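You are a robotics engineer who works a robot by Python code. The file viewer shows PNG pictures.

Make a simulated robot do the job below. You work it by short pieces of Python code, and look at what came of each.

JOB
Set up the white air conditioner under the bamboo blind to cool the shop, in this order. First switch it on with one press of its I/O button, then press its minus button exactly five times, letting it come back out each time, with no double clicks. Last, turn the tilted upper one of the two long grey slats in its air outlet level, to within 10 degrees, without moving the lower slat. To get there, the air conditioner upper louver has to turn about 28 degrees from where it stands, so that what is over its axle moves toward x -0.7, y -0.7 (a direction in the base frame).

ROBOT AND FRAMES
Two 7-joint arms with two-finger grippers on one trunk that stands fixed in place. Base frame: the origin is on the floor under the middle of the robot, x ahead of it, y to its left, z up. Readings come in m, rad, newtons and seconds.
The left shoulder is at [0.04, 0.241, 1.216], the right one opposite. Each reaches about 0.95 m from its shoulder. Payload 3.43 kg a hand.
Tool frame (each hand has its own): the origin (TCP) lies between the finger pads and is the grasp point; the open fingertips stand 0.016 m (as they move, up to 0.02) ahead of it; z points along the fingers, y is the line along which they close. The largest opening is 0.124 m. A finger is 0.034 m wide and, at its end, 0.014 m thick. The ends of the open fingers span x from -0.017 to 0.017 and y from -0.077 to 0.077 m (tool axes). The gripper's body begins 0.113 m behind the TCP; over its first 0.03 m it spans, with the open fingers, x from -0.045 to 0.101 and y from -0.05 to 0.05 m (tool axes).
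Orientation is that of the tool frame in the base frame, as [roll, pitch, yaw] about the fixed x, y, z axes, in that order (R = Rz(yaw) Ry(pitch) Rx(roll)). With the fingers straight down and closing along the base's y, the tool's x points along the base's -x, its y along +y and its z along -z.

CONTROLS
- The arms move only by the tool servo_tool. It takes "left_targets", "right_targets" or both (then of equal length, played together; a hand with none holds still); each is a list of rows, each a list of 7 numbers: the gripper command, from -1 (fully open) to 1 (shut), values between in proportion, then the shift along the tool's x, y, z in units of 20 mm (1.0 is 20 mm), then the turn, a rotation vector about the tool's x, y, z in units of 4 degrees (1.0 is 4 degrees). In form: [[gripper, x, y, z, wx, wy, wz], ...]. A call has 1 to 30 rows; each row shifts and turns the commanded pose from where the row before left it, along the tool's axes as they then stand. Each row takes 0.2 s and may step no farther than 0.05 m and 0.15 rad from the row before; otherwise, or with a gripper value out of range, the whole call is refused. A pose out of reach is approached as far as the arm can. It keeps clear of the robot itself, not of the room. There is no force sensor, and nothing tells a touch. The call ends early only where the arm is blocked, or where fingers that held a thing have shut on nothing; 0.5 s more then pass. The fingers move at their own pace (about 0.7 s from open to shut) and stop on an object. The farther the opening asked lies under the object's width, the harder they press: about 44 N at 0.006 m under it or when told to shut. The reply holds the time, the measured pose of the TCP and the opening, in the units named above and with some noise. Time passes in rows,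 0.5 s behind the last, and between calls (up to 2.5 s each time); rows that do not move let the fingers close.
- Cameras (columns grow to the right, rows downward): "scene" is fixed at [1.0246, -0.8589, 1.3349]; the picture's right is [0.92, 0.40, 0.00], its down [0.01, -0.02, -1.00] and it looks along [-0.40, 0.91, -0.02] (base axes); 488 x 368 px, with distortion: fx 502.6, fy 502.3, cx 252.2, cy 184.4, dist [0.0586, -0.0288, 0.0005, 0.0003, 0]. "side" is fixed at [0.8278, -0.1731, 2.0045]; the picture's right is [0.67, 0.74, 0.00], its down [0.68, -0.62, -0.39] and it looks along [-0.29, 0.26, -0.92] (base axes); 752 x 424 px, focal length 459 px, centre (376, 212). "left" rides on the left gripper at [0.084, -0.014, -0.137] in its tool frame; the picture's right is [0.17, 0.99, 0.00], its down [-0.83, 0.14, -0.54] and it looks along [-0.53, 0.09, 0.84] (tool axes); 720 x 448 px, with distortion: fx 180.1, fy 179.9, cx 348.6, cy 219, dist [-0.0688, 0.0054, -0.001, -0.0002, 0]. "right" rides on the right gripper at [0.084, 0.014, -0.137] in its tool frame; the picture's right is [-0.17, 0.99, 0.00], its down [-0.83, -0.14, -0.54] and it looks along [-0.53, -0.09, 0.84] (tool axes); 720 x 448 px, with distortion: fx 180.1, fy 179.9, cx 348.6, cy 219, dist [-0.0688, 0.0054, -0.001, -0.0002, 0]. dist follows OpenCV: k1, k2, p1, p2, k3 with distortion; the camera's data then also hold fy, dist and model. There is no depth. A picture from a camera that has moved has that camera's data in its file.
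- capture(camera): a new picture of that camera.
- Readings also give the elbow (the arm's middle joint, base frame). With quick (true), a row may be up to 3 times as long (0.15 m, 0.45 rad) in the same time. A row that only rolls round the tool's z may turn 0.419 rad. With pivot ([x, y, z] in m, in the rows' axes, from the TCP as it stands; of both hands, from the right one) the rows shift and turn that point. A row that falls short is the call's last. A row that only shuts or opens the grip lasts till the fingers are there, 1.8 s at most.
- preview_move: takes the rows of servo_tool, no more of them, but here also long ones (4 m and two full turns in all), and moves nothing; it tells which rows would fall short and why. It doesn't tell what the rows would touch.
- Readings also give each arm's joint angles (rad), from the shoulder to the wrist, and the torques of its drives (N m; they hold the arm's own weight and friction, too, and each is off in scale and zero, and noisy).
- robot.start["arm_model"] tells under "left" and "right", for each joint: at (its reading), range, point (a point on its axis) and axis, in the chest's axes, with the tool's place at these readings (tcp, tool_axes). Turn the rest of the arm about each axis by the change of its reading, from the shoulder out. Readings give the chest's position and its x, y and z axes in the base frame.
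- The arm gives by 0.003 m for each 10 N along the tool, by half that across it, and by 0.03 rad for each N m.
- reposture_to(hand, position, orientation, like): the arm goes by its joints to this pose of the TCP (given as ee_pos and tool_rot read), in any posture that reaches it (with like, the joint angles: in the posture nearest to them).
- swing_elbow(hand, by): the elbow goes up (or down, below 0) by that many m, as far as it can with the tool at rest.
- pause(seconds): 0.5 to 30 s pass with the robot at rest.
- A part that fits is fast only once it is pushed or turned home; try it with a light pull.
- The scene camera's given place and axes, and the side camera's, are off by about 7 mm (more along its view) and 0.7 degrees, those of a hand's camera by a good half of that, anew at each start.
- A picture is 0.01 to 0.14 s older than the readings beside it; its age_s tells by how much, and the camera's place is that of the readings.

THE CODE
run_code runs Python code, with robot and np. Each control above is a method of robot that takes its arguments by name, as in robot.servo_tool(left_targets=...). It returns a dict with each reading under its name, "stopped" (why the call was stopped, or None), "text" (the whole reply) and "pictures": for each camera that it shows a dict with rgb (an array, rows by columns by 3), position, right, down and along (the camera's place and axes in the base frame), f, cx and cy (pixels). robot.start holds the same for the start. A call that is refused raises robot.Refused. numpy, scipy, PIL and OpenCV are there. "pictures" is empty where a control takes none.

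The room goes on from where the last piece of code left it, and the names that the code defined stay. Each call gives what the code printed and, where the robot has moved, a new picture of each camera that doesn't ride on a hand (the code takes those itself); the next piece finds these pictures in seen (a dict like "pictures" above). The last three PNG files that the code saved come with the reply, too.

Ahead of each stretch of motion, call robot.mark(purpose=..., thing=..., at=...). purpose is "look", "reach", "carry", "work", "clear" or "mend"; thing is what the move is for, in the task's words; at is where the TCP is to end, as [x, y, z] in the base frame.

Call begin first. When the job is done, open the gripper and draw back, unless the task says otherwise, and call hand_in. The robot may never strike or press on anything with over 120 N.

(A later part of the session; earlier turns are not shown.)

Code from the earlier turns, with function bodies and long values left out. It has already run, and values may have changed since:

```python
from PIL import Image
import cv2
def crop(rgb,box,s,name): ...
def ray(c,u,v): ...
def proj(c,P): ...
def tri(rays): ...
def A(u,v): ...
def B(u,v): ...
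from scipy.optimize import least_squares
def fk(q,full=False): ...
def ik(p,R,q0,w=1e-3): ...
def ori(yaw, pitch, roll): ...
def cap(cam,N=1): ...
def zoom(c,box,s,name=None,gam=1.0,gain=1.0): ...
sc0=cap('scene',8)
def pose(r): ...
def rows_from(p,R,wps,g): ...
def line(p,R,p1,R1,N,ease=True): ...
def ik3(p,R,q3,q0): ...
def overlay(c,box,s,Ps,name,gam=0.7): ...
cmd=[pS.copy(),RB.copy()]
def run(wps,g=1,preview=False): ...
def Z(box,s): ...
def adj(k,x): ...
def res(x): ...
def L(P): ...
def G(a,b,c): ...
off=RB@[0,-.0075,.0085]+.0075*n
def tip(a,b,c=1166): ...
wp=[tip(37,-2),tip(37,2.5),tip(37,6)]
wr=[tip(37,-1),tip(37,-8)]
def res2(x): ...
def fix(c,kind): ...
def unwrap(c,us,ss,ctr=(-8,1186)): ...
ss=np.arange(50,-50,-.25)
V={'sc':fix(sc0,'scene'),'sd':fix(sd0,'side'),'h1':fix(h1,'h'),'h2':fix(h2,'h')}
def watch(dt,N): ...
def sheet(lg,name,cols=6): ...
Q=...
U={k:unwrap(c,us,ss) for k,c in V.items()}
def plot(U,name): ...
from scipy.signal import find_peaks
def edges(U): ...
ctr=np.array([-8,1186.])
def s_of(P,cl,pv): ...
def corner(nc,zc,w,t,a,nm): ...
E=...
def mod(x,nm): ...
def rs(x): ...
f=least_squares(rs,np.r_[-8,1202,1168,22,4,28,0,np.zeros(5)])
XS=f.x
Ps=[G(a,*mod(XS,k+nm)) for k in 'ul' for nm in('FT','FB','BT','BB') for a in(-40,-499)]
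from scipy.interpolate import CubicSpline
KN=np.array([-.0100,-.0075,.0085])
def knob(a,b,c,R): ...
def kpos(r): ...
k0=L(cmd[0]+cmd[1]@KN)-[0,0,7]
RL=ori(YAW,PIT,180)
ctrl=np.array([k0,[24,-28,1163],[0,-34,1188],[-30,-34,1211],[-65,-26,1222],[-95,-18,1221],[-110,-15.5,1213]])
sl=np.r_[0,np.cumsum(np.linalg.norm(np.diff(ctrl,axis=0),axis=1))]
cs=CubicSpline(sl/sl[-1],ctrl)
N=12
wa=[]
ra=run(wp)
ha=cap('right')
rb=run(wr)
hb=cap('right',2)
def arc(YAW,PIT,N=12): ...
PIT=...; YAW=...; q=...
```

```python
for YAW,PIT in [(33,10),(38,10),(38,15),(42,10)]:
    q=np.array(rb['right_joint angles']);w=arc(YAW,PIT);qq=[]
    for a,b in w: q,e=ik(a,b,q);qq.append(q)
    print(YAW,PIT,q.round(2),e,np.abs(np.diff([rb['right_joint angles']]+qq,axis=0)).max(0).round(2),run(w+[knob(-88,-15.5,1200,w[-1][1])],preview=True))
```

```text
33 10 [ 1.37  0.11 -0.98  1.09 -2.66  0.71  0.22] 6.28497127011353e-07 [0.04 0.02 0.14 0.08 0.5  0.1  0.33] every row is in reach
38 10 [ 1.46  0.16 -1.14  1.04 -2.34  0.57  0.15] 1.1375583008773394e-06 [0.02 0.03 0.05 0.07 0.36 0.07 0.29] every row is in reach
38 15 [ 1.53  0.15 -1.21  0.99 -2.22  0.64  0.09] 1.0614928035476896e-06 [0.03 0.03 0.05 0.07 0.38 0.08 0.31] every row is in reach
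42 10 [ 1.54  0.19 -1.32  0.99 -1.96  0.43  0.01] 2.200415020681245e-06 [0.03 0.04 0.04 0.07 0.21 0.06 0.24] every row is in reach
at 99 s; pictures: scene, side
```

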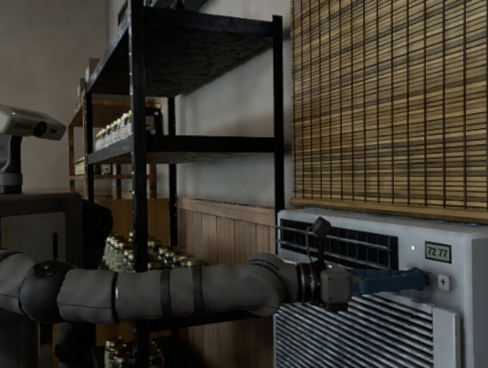

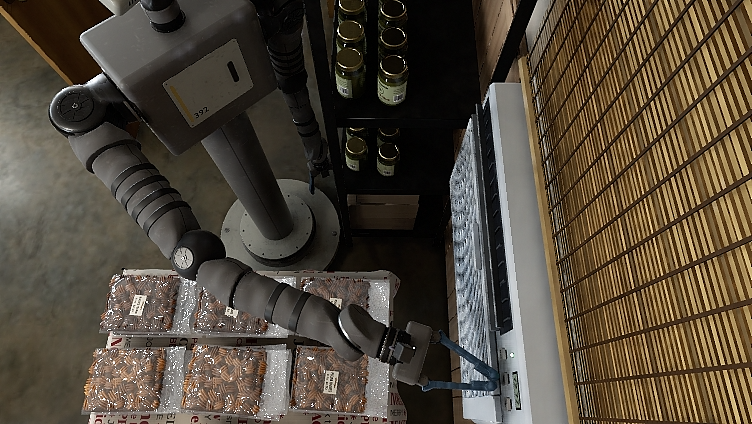

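```python
w=arc(42,10);RL=w[-1][1];w[-1]=knob(-88,-14.8,1213,RL)
robot.mark(purpose='reach',thing='upper slat of the air conditioner',at=[float(x) for x in w[-1][0]])
r4=run(w);print(kpos(r4))
def kq(r):
    p,R=fk(np.array(r['right_joint angles']));return L(p+R@KN)-[0,0,7]
print(kq(r4))
def look(r,N=4):
    D={'h':fix(cap('right',N),'h'),'sc':fix(cap('scene',N),'scene'),'sd':fix(cap('side',N),'side')}
    UU={'hR':unwrap(D['h'],np.arange(-58,-45,.5),ss),'hL':unwrap(D['h'],np.arange(-200,-125,1.),ss),'sc':unwrap(D['sc'],np.arange(-72,-52,.5),ss),'sd':unwrap(D['sd'],np.arange(-220,-130,1.),ss)}
    D['U']=UU;return D
def edges(U,lo=-36,hi=48,th=7):
    for k,(g,cl,pv) in U.items():
        pr=np.median(g,1);d=np.gradient(pr,ss);i=find_peaks(abs(d),height=th,prominence=2)[0];o=[]
        for j in i:
            a,b,c=abs(d[j-1:j+2]);s=ss[j]-.25*.5*(a-c)/(a-2*b+c)
            if (-13 if k=='sd' else lo)<s<(28 if k=='sd' else hi):o.append((round(float(s),2),round(float(d[j]))))
        print(k,cl.round(1),o)
D4=look(r4);edges(D4['U'])
for k,(g,cl,pv) in D4['U'].items(): print(k,{nm:round(float(s_of(mod(XS,nm),cl,pv)),2) for nm in['oT','uBT','uFT','uFB','uBB','lBT','lFT','lFB','oB']})
p,R=pose(r4);Ps=[p+R@(KN*[1,s,1])-[0,0,.007] for s in(1,-1)]
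overlay(D4['h'],(230,130,470,290),6,Ps,'a.png',.8);overlay(D4['sc'],(340,210,420,290),12,Ps,'b.png',.55);overlay(D4['sd'],(465,270,530,340),13,Ps,'c.png',.6)
```

```text
stopped None t 102.0 p [0.841  0.0867 1.2326] err mm (u,n,z) [-0.8  0.4  1.3] rot [0.0017 0.0038 0.002 ] open 0.0
 q [1.627, 0.208, -1.492, 0.988, -1.841, 0.323, 0.108] tau [27.62, 0.68, 8.79, 0.71, 0.04, -0.88, -0.02]
[ -88.7996  -14.3585 1214.3182]
[ -86.882   -15.4417 1214.592 ]
hR [-143.7 1333.1] [(41.15, 55), (-29.93, -10), (-35.35, -51)]
hL [-143.7 1333.1] [(41.03, 51), (15.39, -9), (9.57, -32), (7.08, 43), (6.06, 35), (-16.4, -17), (-17.3, -12)]
sc [-587.3 1335.2] [(41.48, 15), (20.92, -20), (16.8, 17), (-12.72, -8), (-17.24, -14), (-21.0, 21), (-33.37, -30)]
sd [-219.2 2003.5] [(26.29, 71), (25.58, 62), (-0.49, -41), (-2.95, 40), (-4.87, -8), (-11.5, -35)]
hR {'oT': 41.8, 'uBT': 15.51, 'uFT': 12.25, 'uFB': 7.93, 'uBB': 11.45, 'lBT': -5.61, 'lFT': -15.77, 'lFB': -17.9, 'oB': -12.91}
hL {'oT': 41.8, 'uBT': 15.51, 'uFT': 12.25, 'uFB': 7.93, 'uBB': 11.45, 'lBT': -5.61, 'lFT': -15.77, 'lFB': -17.9, 'oB': -12.91}
sc {'oT': 41.46, 'uBT': 16.98, 'uFT': 20.88, 'uFB': 16.97, 'uBB': 13.15, 'lBT': -12.37, 'lFT': -16.88, 'lFB': -20.64, 'oB': -33.1}
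sd {'oT': 25.86, 'uBT': 9.32, 'uFT': -0.14, 'uFB': -3.01, 'uBB': 6.45, 'lBT': 1.22, 'lFT': -11.39, 'lFB': -12.02, 'oB': 4.86}
at 102 s; pictures: scene, side, a.png, b.png, c.png
```

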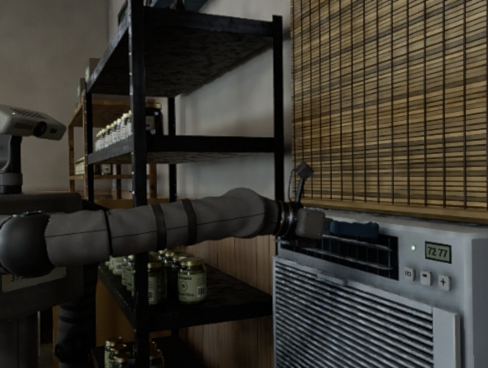

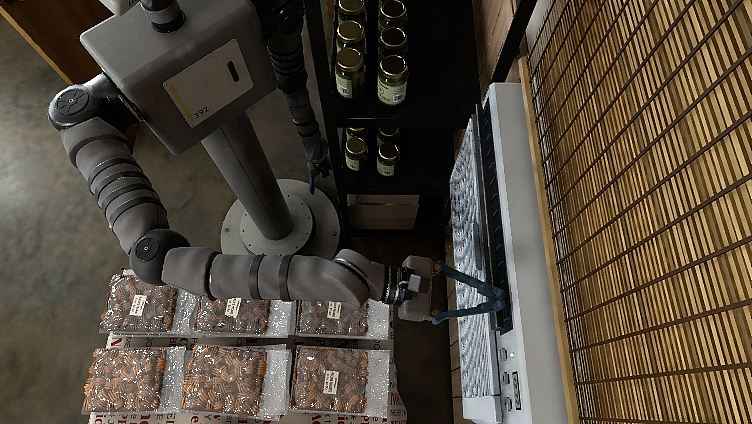

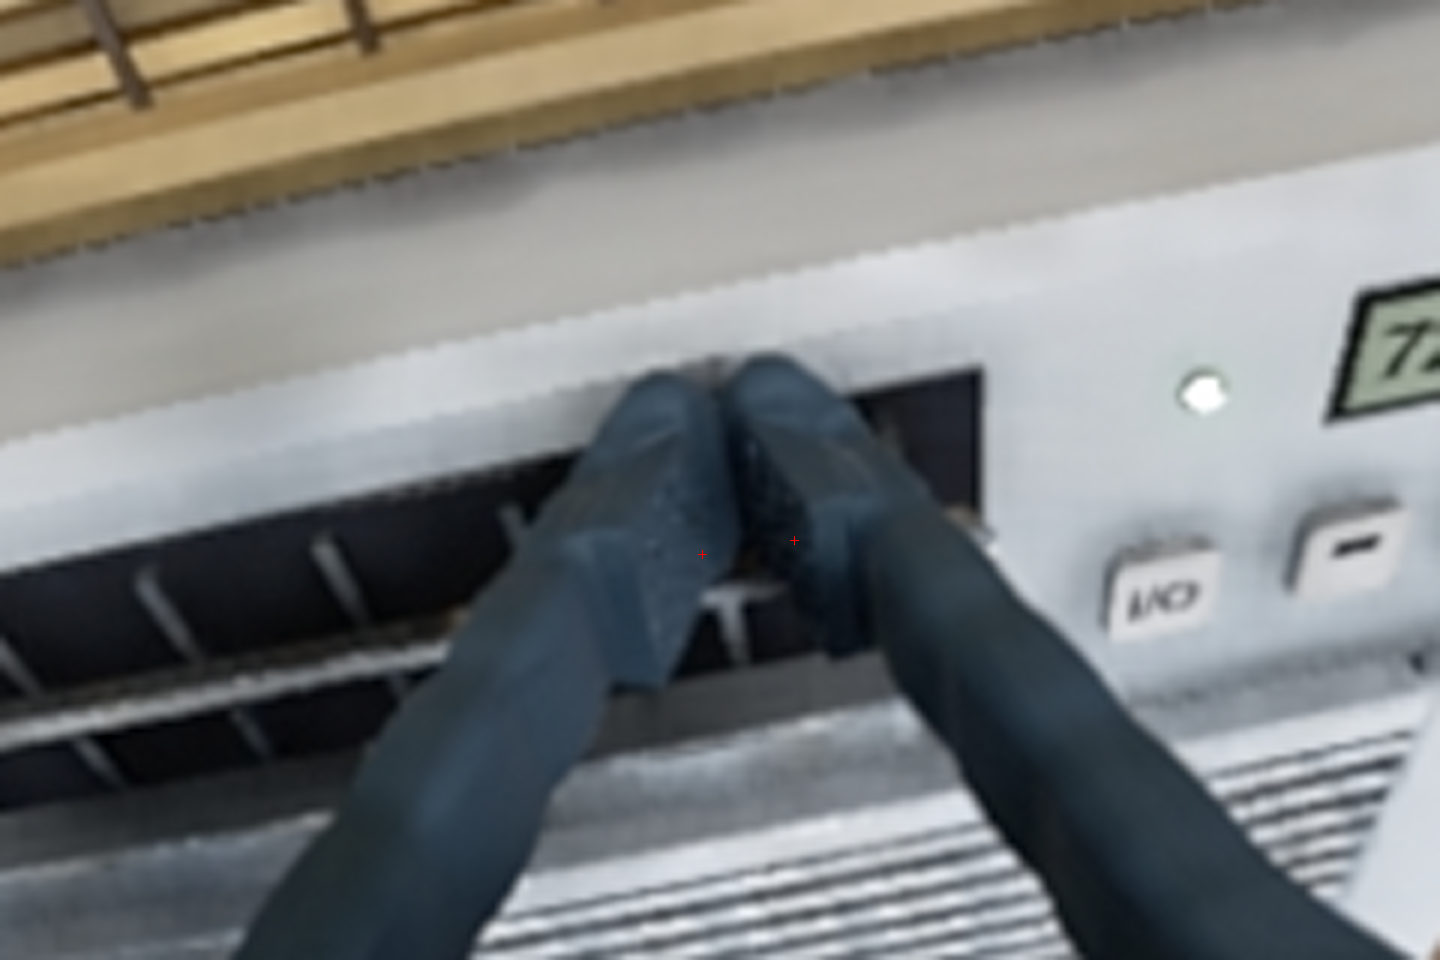

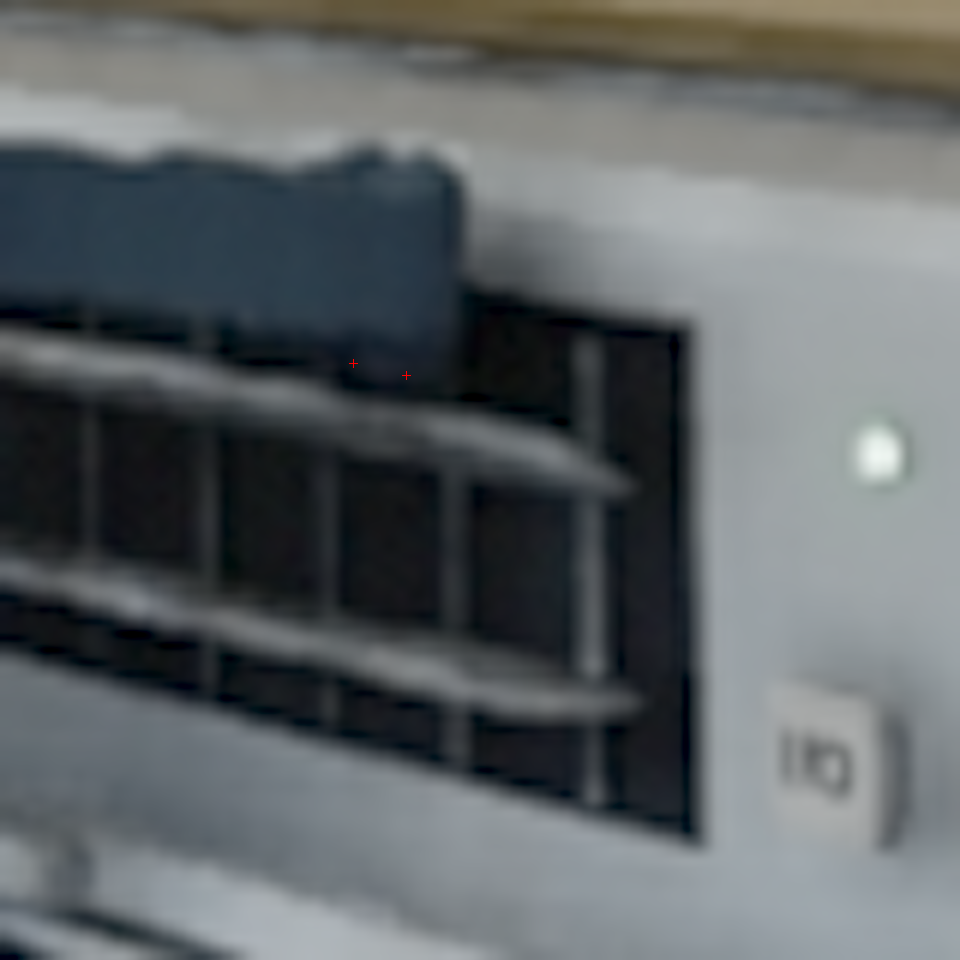

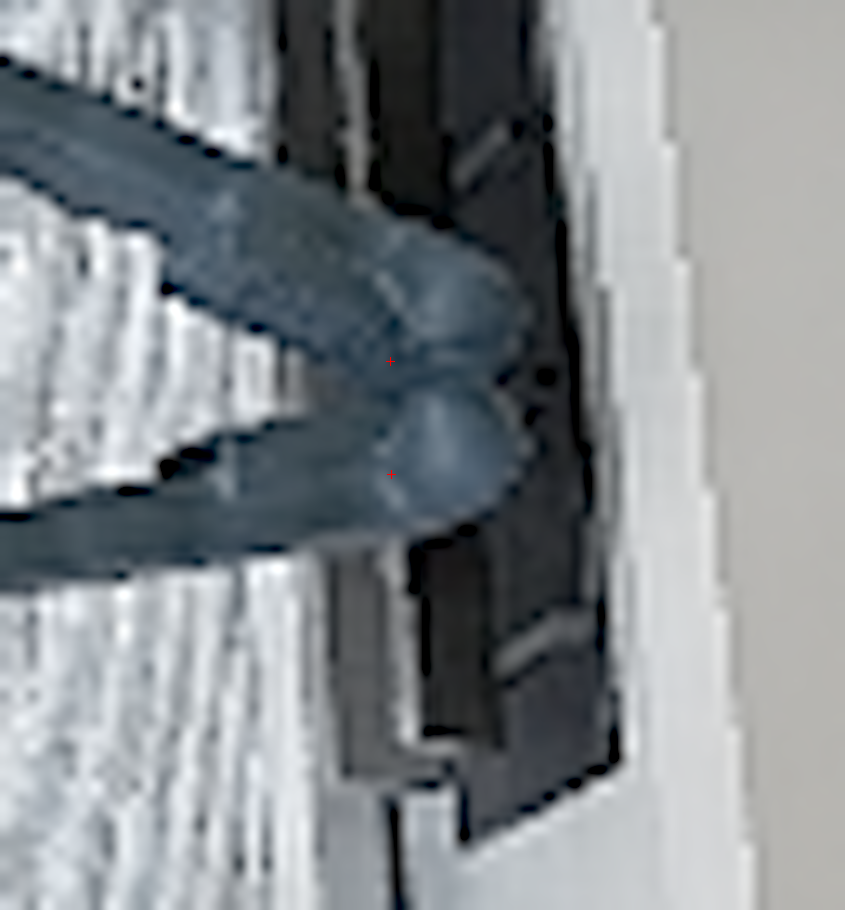

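```python
def prof(D): return {'hL':unwrap(D['h'],np.arange(-230,-135,.7),ss),'sc':unwrap(D['sc'],np.r_[np.arange(-200,-115,1.),np.arange(-66,-52,1.)],ss),'sd':unwrap(D['sd'],np.arange(-300,-130,1.),ss)}
def plots(Ds,name):
    Us=[prof(D) for D in Ds];H=300;im=np.full((H*3,1400,3),255,np.uint8);cols=[(200,0,0),(0,140,0),(0,0,220),(200,120,0),(160,0,160),(0,0,0)]
    for i,k in enumerate(Us[0]):
        for s in range(-26,45,2):
            x=int((s+26)*20);cv2.line(im,(x,i*H),(x,i*H+H),(225,225,225),1);cv2.putText(im,str(s),(x,i*H+H-3),0,.35,(0,0,0))
        for UU,col in zip(Us,cols):
            pr=np.median(UU[k][0],1);cv2.polylines(im,[np.stack([(ss+26)*20,i*H+H-12-np.clip(pr,0,140)*2],1).astype(np.int32)],False,col,1)
    Image.fromarray(im).save(name)
    for UU in Us: edges(UU,-26,45,3)
def ends(Ds,name): Image.fromarray(np.hstack([zoom(D['sc'],(365,235,400,278),12,None,.55) for D in Ds])).save(name)
w=[knob(-88,-14.8,z,RL) for z in(1211,1209.3,1208,1207)]
robot.mark(purpose='work',thing='upper slat of the air conditioner',at=[float(x) for x in w[-1][0]])
r5=run(w);print(kpos(r5),kq(r5));D5=look(r5);plots([D4,D5],'a.png');ends([D4,D5],'b.png')
```

```text
stopped None t 103.0 p [0.84   0.0855 1.2265] err mm (u,n,z) [-0.7 -1.2  1.2] rot [0.0006 0.0067 0.001 ] open 0.0
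 q [1.616, 0.209, -1.492, 0.991, -1.852, 0.314, 0.115] tau [26.11, 0.96, 8.07, 0.55, -0.04, -0.56, 0.05]
[ -88.6782  -15.8786 1208.2292] [ -87.1471  -15.2242 1207.8251]
hL [-143.7 1333.1] [(43.91, -4), (40.86, 56), (15.39, -9), (10.41, -33), (6.89, 46), (-6.21, -6), (-12.64, -4), (-16.68, -18), (-17.51, -21), (-18.17, -20), (-20.53, 7), (-25.67, 4)]
sc [-587.3 1335.2] [(29.06, 4), (21.26, -20), (17.41, 17), (-13.3, -5), (-15.99, -13), (-17.37, -14), (-21.3, 17)]
sd [-219.2 2003.5] [(25.98, 80), (23.65, -7), (21.67, 4), (2.16, 7), (-1.16, -53), (-2.8, 68), (-6.21, -11), (-7.34, -4), (-9.06, 9), (-11.71, -40)]
hL [-144.7 1327.5] [(41.07, 51), (15.38, -10), (10.88, -35), (7.21, 57), (-6.41, -9), (-17.54, -27), (-23.27, 5)]
sc [-587.3 1335.2] [(23.72, 5), (20.11, -14), (16.23, 11), (-12.85, -6), (-16.33, -14), (-21.24, 18)]
sd [-219.2 2003.5] [(25.98, 79), (23.66, -9), (21.6, 4), (1.6, 8), (-1.19, -62), (-3.53, 63), (-6.14, -12), (-7.27, -15), (-9.24, 14), (-11.59, -44)]
at 104 s; pictures: scene, side, a.png, b.png
```

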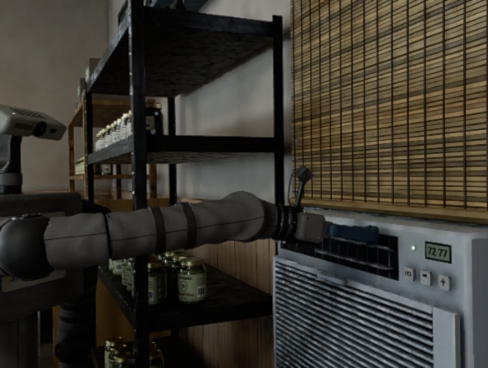

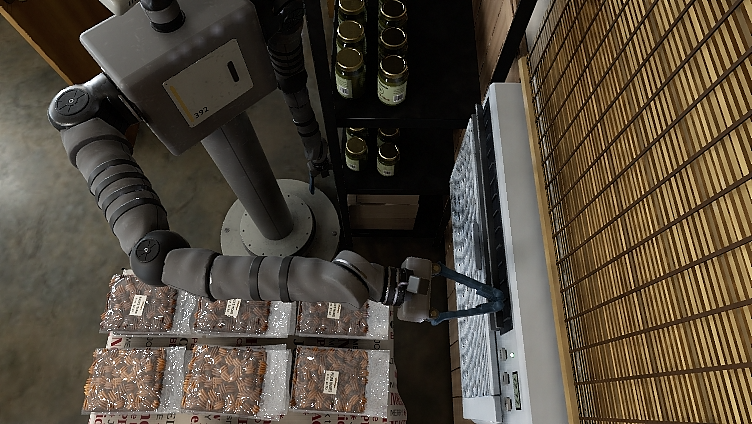

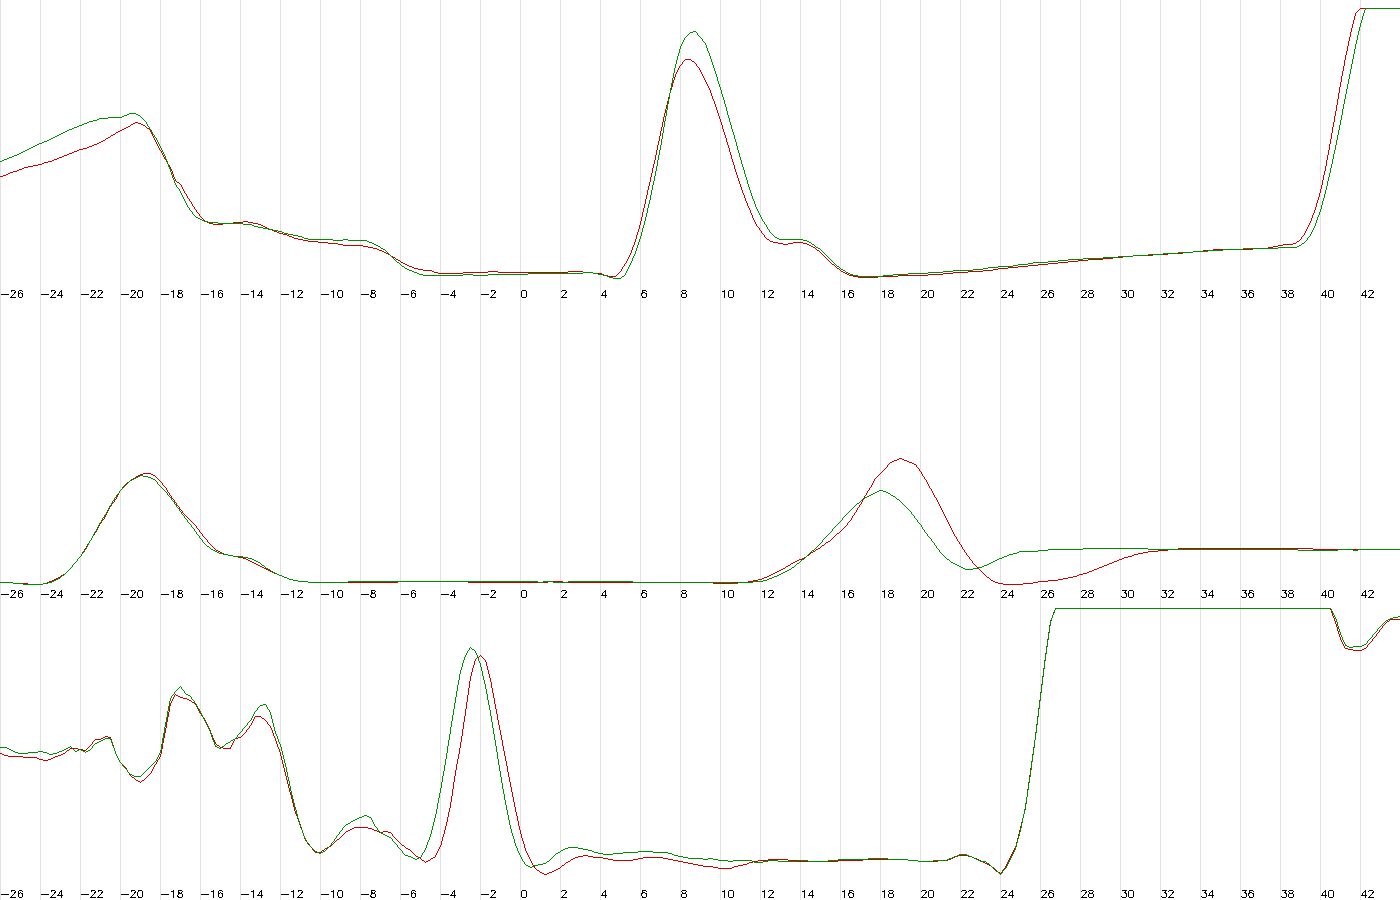

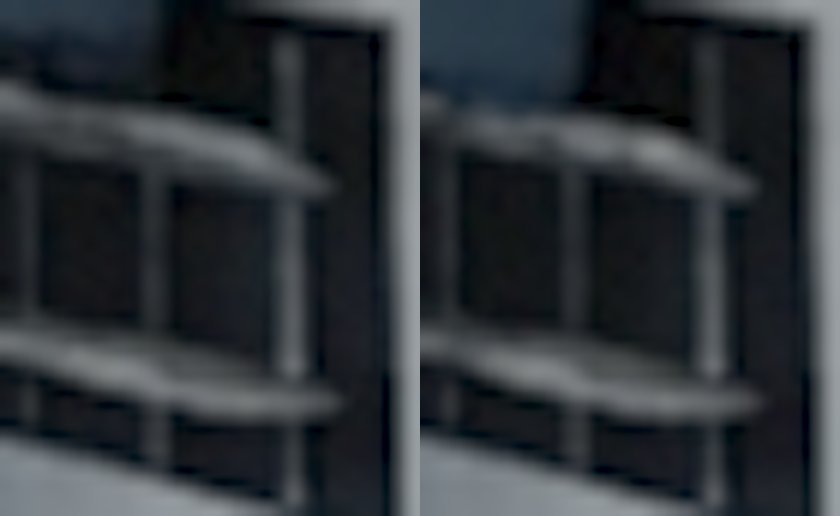

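```python
w=[knob(-88,-14.8,z,RL) for z in(1206.3,1205.6,1205.0)]
robot.mark(purpose='work',thing='upper slat of the air conditioner',at=[float(x) for x in w[-1][0]])
r6=run(w);print(kpos(r6),kq(r6));D6=look(r6);plots([D4,D5,D6],'a.png');ends([D4,D5,D6],'b.png')
zoom(D6['h'],(170,150,470,300),5,'c.png',.6)
```

```text
stopped None t 104.8 p [0.8409 0.0856 1.2225] err mm (u,n,z) [-0.1 -0.5 -0.8] rot [-0.0032  0.0058  0.0029] open 0.0
 q [1.613, 0.211, -1.494, 0.997, -1.866, 0.312, 0.131] tau [26.95, -0.62, 8.07, 1.15, 0.06, -0.63, 0.06]
[ -88.0776  -15.1688 1204.2314] [ -88.0622  -15.5571 1205.1395]
hL [-143.7 1333.1] [(43.91, -4), (40.86, 56), (15.39, -9), (10.41, -33), (6.89, 46), (-6.21, -6), (-12.64, -4), (-16.68, -18), (-17.51, -21), (-18.17, -20), (-20.53, 7), (-25.67, 4)]
sc [-587.3 1335.2] [(29.06, 4), (21.26, -20), (17.41, 17), (-13.3, -5), (-15.99, -13), (-17.37, -14), (-21.3, 17)]
sd [-219.2 2003.5] [(25.98, 80), (23.65, -7), (21.67, 4), (2.16, 7), (-1.16, -53), (-2.8, 68), (-6.21, -11), (-7.34, -4), (-9.06, 9), (-11.71, -40)]
hL [-144.7 1327.5] [(41.07, 51), (15.38, -10), (10.88, -35), (7.21, 57), (-6.41, -9), (-17.54, -27), (-23.27, 5)]
sc [-587.3 1335.2] [(23.72, 5), (20.11, -14), (16.23, 11), (-12.85, -6), (-16.33, -14), (-21.24, 18)]
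sd [-219.2 2003.5] [(25.98, 79), (23.66, -9), (21.6, 4), (1.6, 8), (-1.19, -62), (-3.53, 63), (-6.14, -12), (-7.27, -15), (-9.24, 14), (-11.59, -44)]
hL [-144.8 1325.9] [(42.85, 56), (17.01, -15), (8.55, -30), (5.06, 55), (-5.57, -9), (-10.62, -4), (-15.21, -7), (-17.02, -23), (-18.61, -9), (-24.12, 5)]
sc [-587.3 1335.2] [(20.82, 5), (18.02, -13), (13.66, 14), (-12.59, -6), (-17.2, -13), (-20.75, 17)]
sd [-219.2 2003.5] [(25.99, 85), (23.69, -8), (21.52, 3), (13.54, 3), (10.26, -15), (8.43, 4), (2.1, -4), (-0.13, 13), (-2.65, -56), (-5.3, 77), (-7.81, -16), (-9.5, 13), (-11.61, -42)]
at 105 s; pictures: scene, side, a.png, b.png, c.png
```

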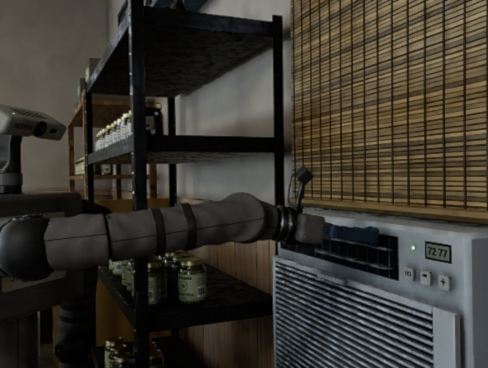

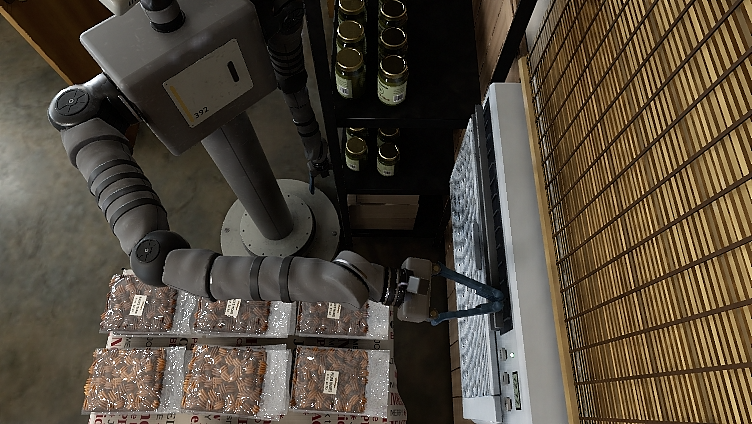

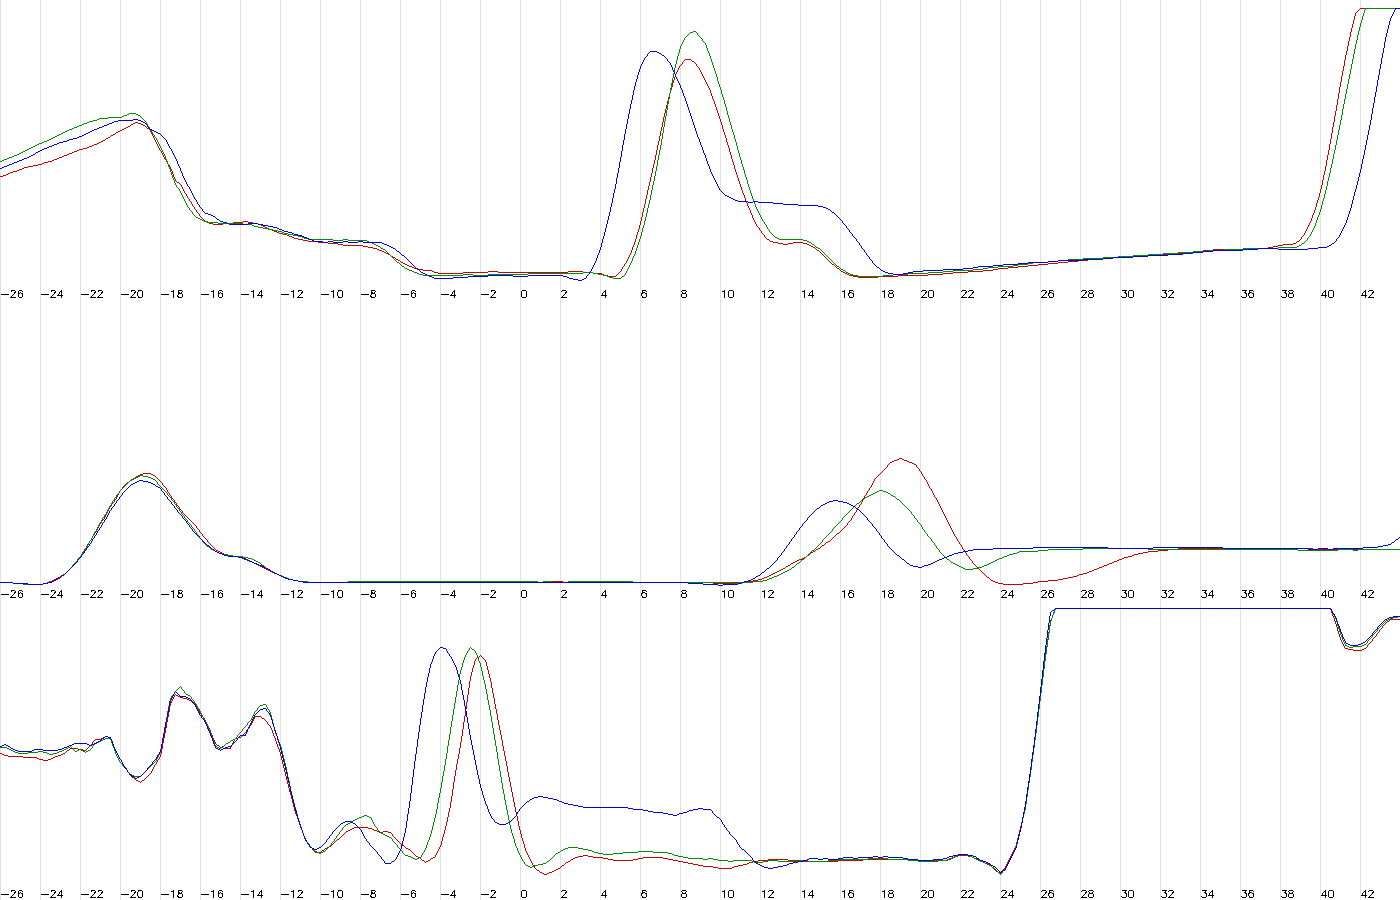

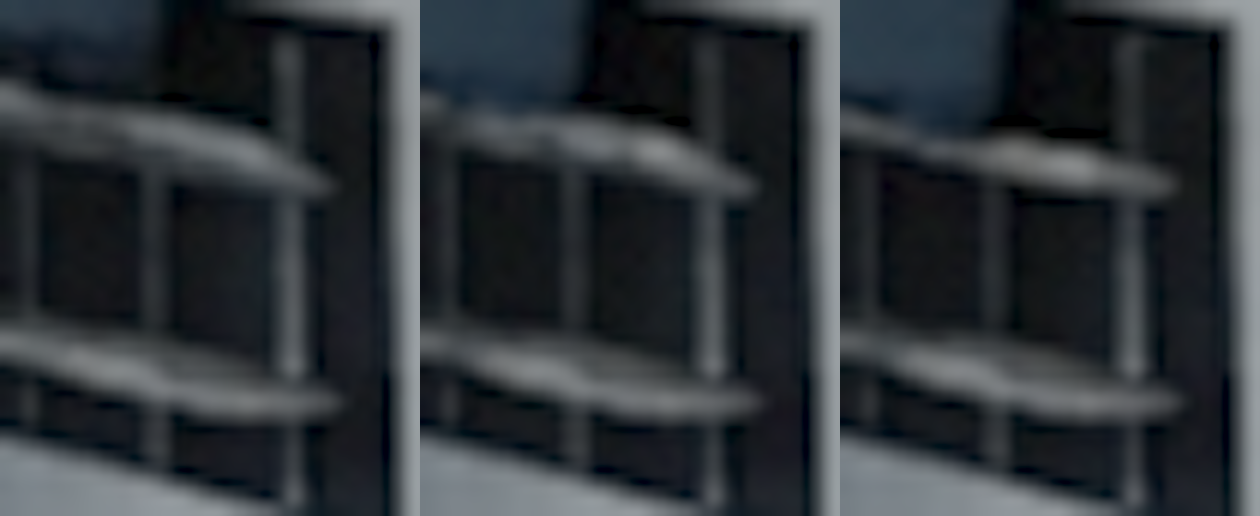

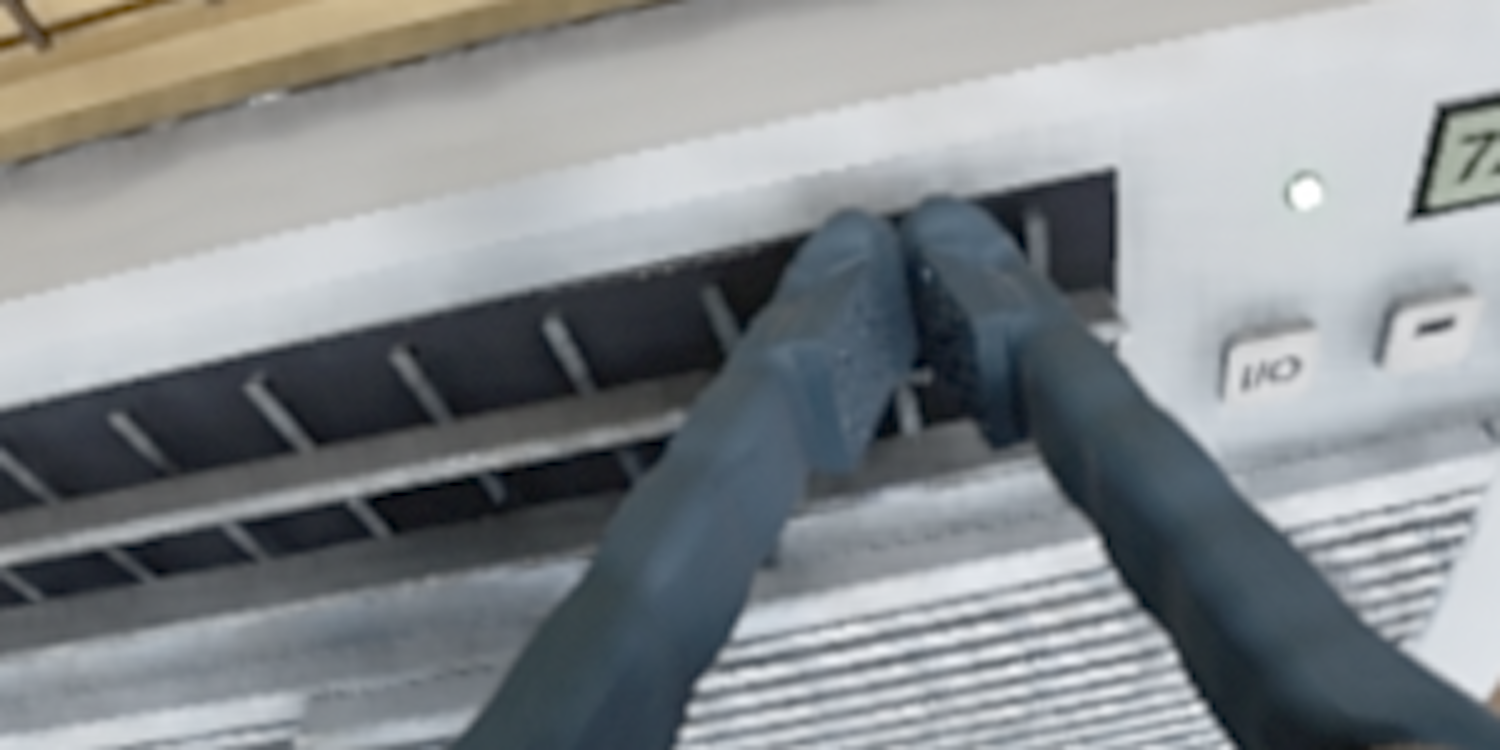

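```python
w=[knob(-88,-14.8,z,RL) for z in(1204.1,1203.2,1202.4,1201.7)]
robot.mark(purpose='work',thing='upper slat of the air conditioner',at=[float(x) for x in w[-1][0]])
r7=run(w);print(kpos(r7),kq(r7));D7=look(r7);plots([D4,D6,D7],'a.png');ends([D4,D6,D7],'b.png')
zoom(D7['h'],(170,150,470,300),5,'c.png',.6)
```

```text
stopped None t 106.2 p [0.8407 0.0865 1.2198] err mm (u,n,z) [-0.8  0.1 -0.2] rot [-0.0012  0.0048  0.0024] open 0.0
 q [1.607, 0.211, -1.492, 0.995, -1.866, 0.307, 0.129] tau [27.52, 0.85, 8.63, 1.15, -0.05, -0.72, 0.04]
[ -88.8554  -14.6781 1201.5235] [ -87.0813  -15.4263 1202.3422]
hL [-143.7 1333.1] [(43.91, -4), (40.86, 56), (15.39, -9), (10.41, -33), (6.89, 46), (-6.21, -6), (-12.64, -4), (-16.68, -18), (-17.51, -21), (-18.17, -20), (-20.53, 7), (-25.67, 4)]
sc [-587.3 1335.2] [(29.06, 4), (21.26, -20), (17.41, 17), (-13.3, -5), (-15.99, -13), (-17.37, -14), (-21.3, 17)]
sd [-219.2 2003.5] [(25.98, 80), (23.65, -7), (21.67, 4), (2.16, 7), (-1.16, -53), (-2.8, 68), (-6.21, -11), (-7.34, -4), (-9.06, 9), (-11.71, -40)]
hL [-144.8 1325.9] [(42.85, 56), (17.01, -15), (8.55, -30), (5.06, 55), (-5.57, -9), (-10.62, -4), (-15.21, -7), (-17.02, -23), (-18.61, -9), (-24.12, 5)]
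sc [-587.3 1335.2] [(20.82, 5), (18.02, -13), (13.66, 14), (-12.59, -6), (-17.2, -13), (-20.75, 17)]
sd [-219.2 2003.5] [(25.99, 85), (23.69, -8), (21.52, 3), (13.54, 3), (10.26, -15), (8.43, 4), (2.1, -4), (-0.13, 13), (-2.65, -56), (-5.3, 77), (-7.81, -16), (-9.5, 13), (-11.61, -42)]
hL [-143.7 1321.4] [(42.02, 58), (16.53, -21), (5.33, -30), (2.02, 53), (-6.63, -9), (-11.32, -4), (-17.32, -26), (-21.68, 5), (-25.4, 7)]
sc [-587.3 1335.2] [(44.88, 18), (42.69, 20), (40.88, 14), (17.56, -7), (16.1, -8), (14.64, -13), (10.43, 16), (-12.48, -5), (-17.67, -13), (-21.16, 17)]
sd [-219.2 2003.5] [(25.86, 87), (23.65, -7), (21.42, 4), (12.98, 6), (10.21, -26), (7.83, 7), (3.83, -3), (-1.56, 12), (-3.83, -45), (-6.59, 58), (-8.24, -7), (-9.21, -7), (-11.57, -40)]
at 106 s; pictures: scene, side, a.png, b.png, c.png
```

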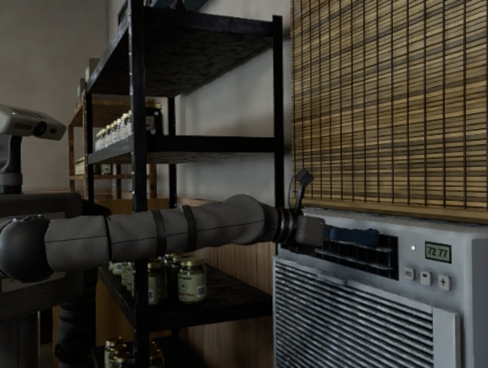

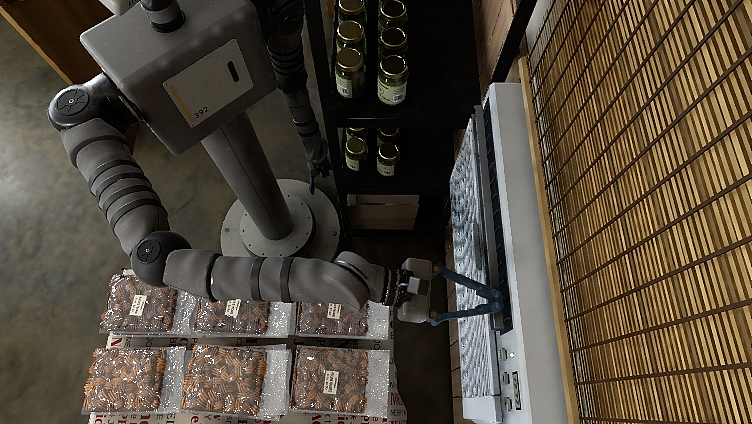

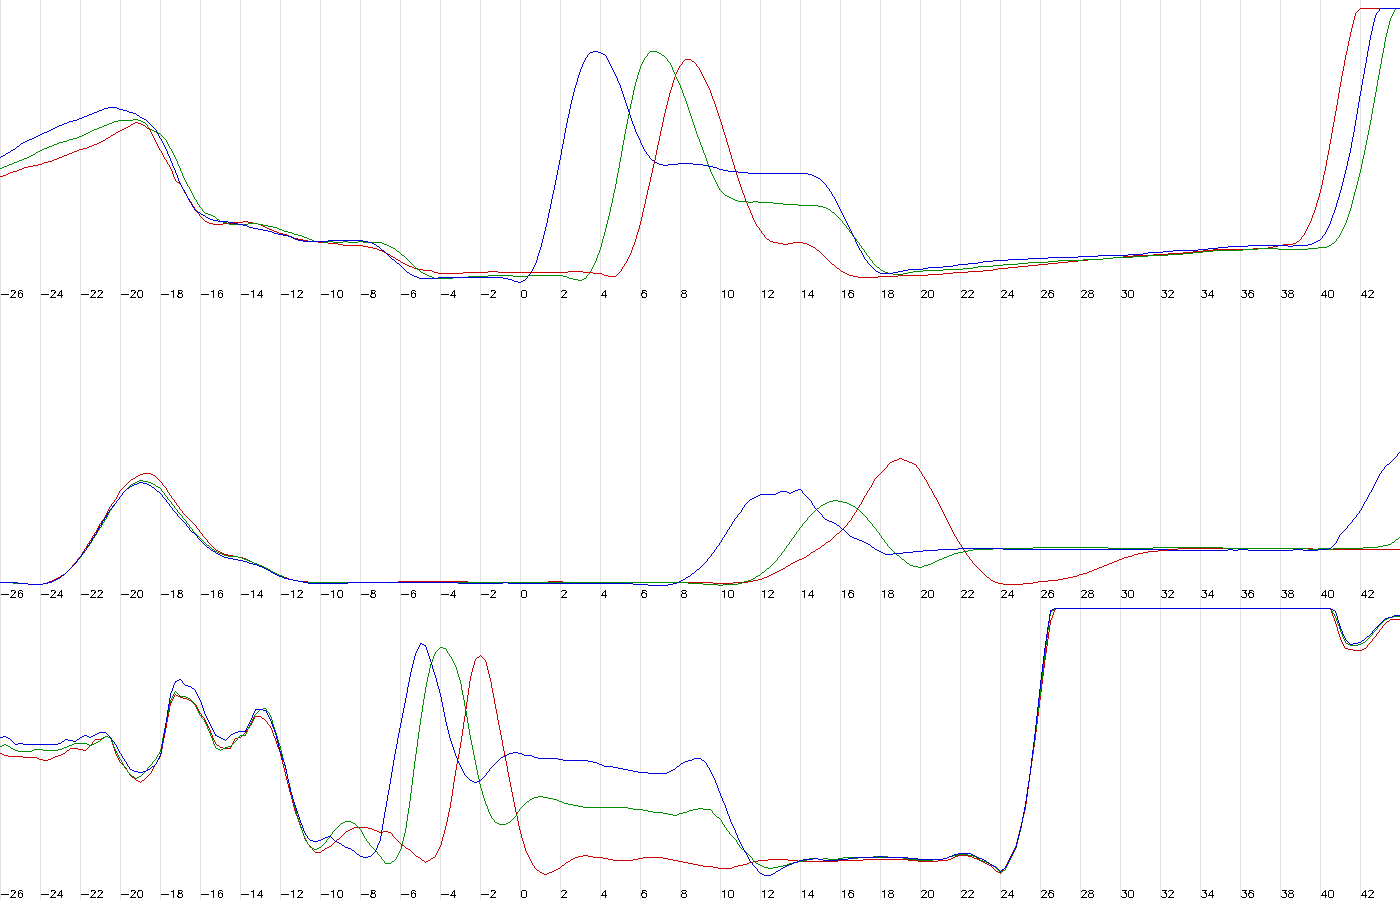

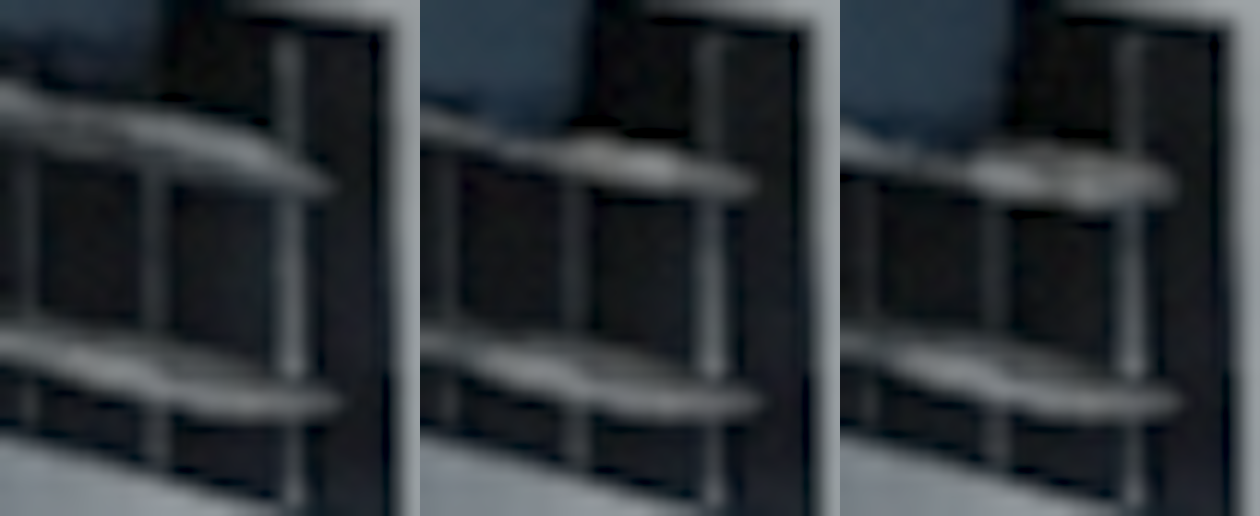

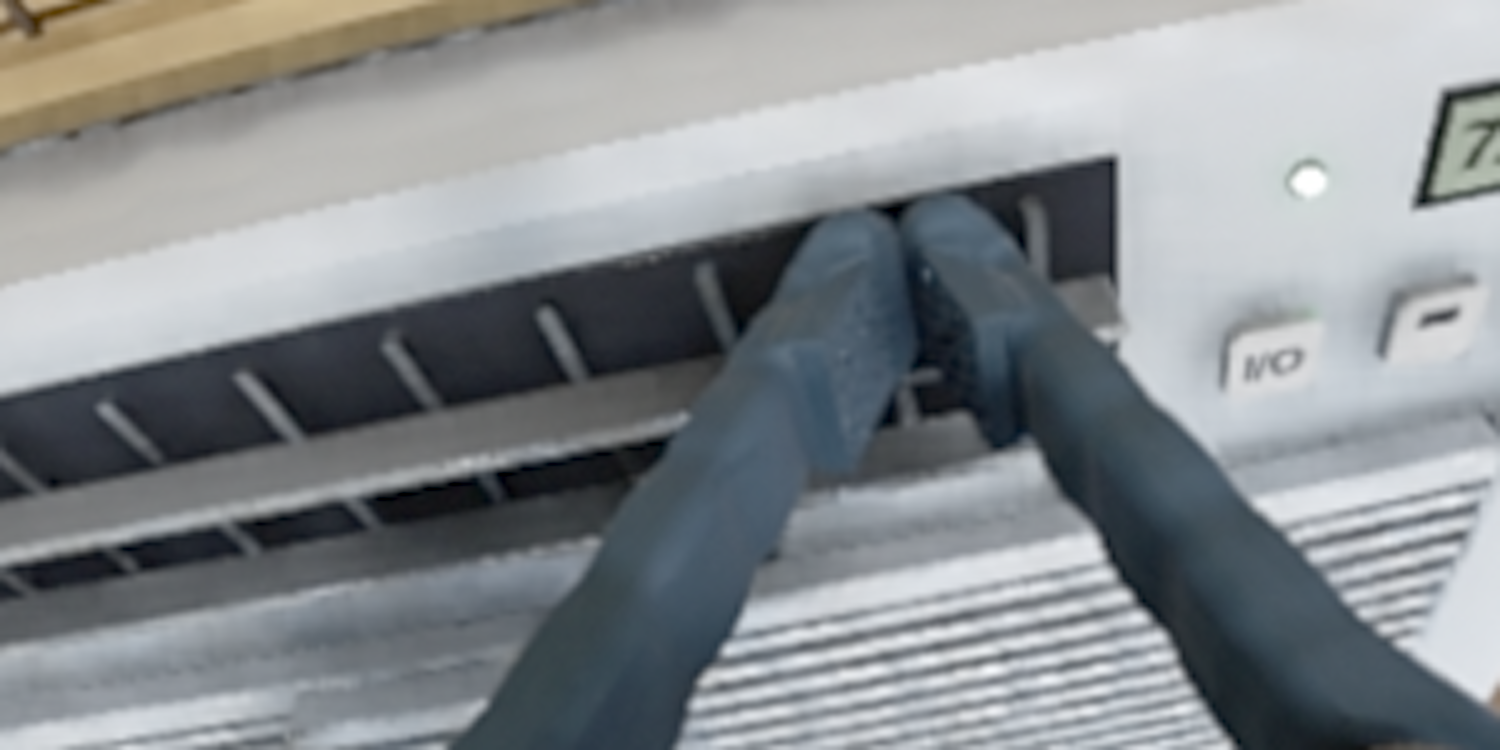

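```python
path=[(-88,-16,1207),(-88,-22,1215),(-88,-36,1222),(-88,-56,1227),(-88,-80,1230),(-88,-104,1231),(-88,-126,1231),(-88,-143,1231),(-88,-152,1231)]
w=[knob(*a,RL) for a in path];g=[1,1,1,.6,0,-.6,-1,-1,-1]
t=run(w,g,preview=True);print(t);assert 'every row is in reach' in t
robot.mark(purpose='clear',thing='upper slat of the air conditioner',at=[float(x) for x in w[-1][0]])
r8=run(w,g);D8=look(r8,5)
zoom(D8['h'],(150,70,510,250),4,'a.png',.8)
Image.fromarray(np.hstack([zoom(c,(360,230,460,298),7,None,.55) for c in(sc0,D8['sc'])])).save('b.png')
us=np.arange(-130,-55,1.0);U8={k:unwrap(D8[k],us,ss) for k in('sc','sd','h')}
edges({k:U[k] for k in('sc','sd')},th=5);edges(U8,th=5)
```

```text
every row is in reach
stopped None t 108.5 p [ 0.7467 -0.013   1.2493] err mm (u,n,z) [-0.7  0.4 -0. ] rot [ 0.0018 -0.0012  0.0026] open 0.1236
 q [1.618, 0.618, -1.426, 1.581, -2.253, 0.483, 0.48] tau [23.92, 0.17, 10.99, 0.37, -0.26, -0.77, 0.0]
sc [-587.3 1335.2] [(41.84, 33), (20.68, -23), (16.97, 17), (-12.81, -10), (-16.95, -20), (-20.89, 22), (-33.41, -30)]
sd [-219.2 2003.5] [(26.62, 95), (24.2, -8), (23.32, 12), (11.94, 7), (2.83, 11), (0.26, -74), (-2.41, 69), (-4.93, -16), (-8.75, 19), (-10.82, -59), (-12.97, 28)]
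sc [-587.3 1335.2] [(41.83, 31), (18.48, -12), (14.21, -12), (11.05, 21), (9.7, 21), (-12.75, -9), (-16.81, -11), (-18.32, -10), (-20.94, 20), (-33.47, -26)]
sd [-219.2 2003.5] [(26.86, 93), (25.06, 21), (24.18, -7), (23.32, 13), (13.46, 6), (11.12, -38), (8.67, 10), (-1.06, 11), (-3.17, -51), (-5.27, 71), (-7.64, -15), (-8.87, 13), (-10.96, -58)]
h [-281.5 1351.1] [(40.99, 55), (16.93, -18), (8.91, -19), (7.05, -10), (4.31, 37), (-10.47, -12), (-18.38, -23), (-22.22, 32), (-25.48, -42), (-31.74, 5), (-35.64, 6)]
at 109 s; pictures: scene, side, a.png, b.png
```

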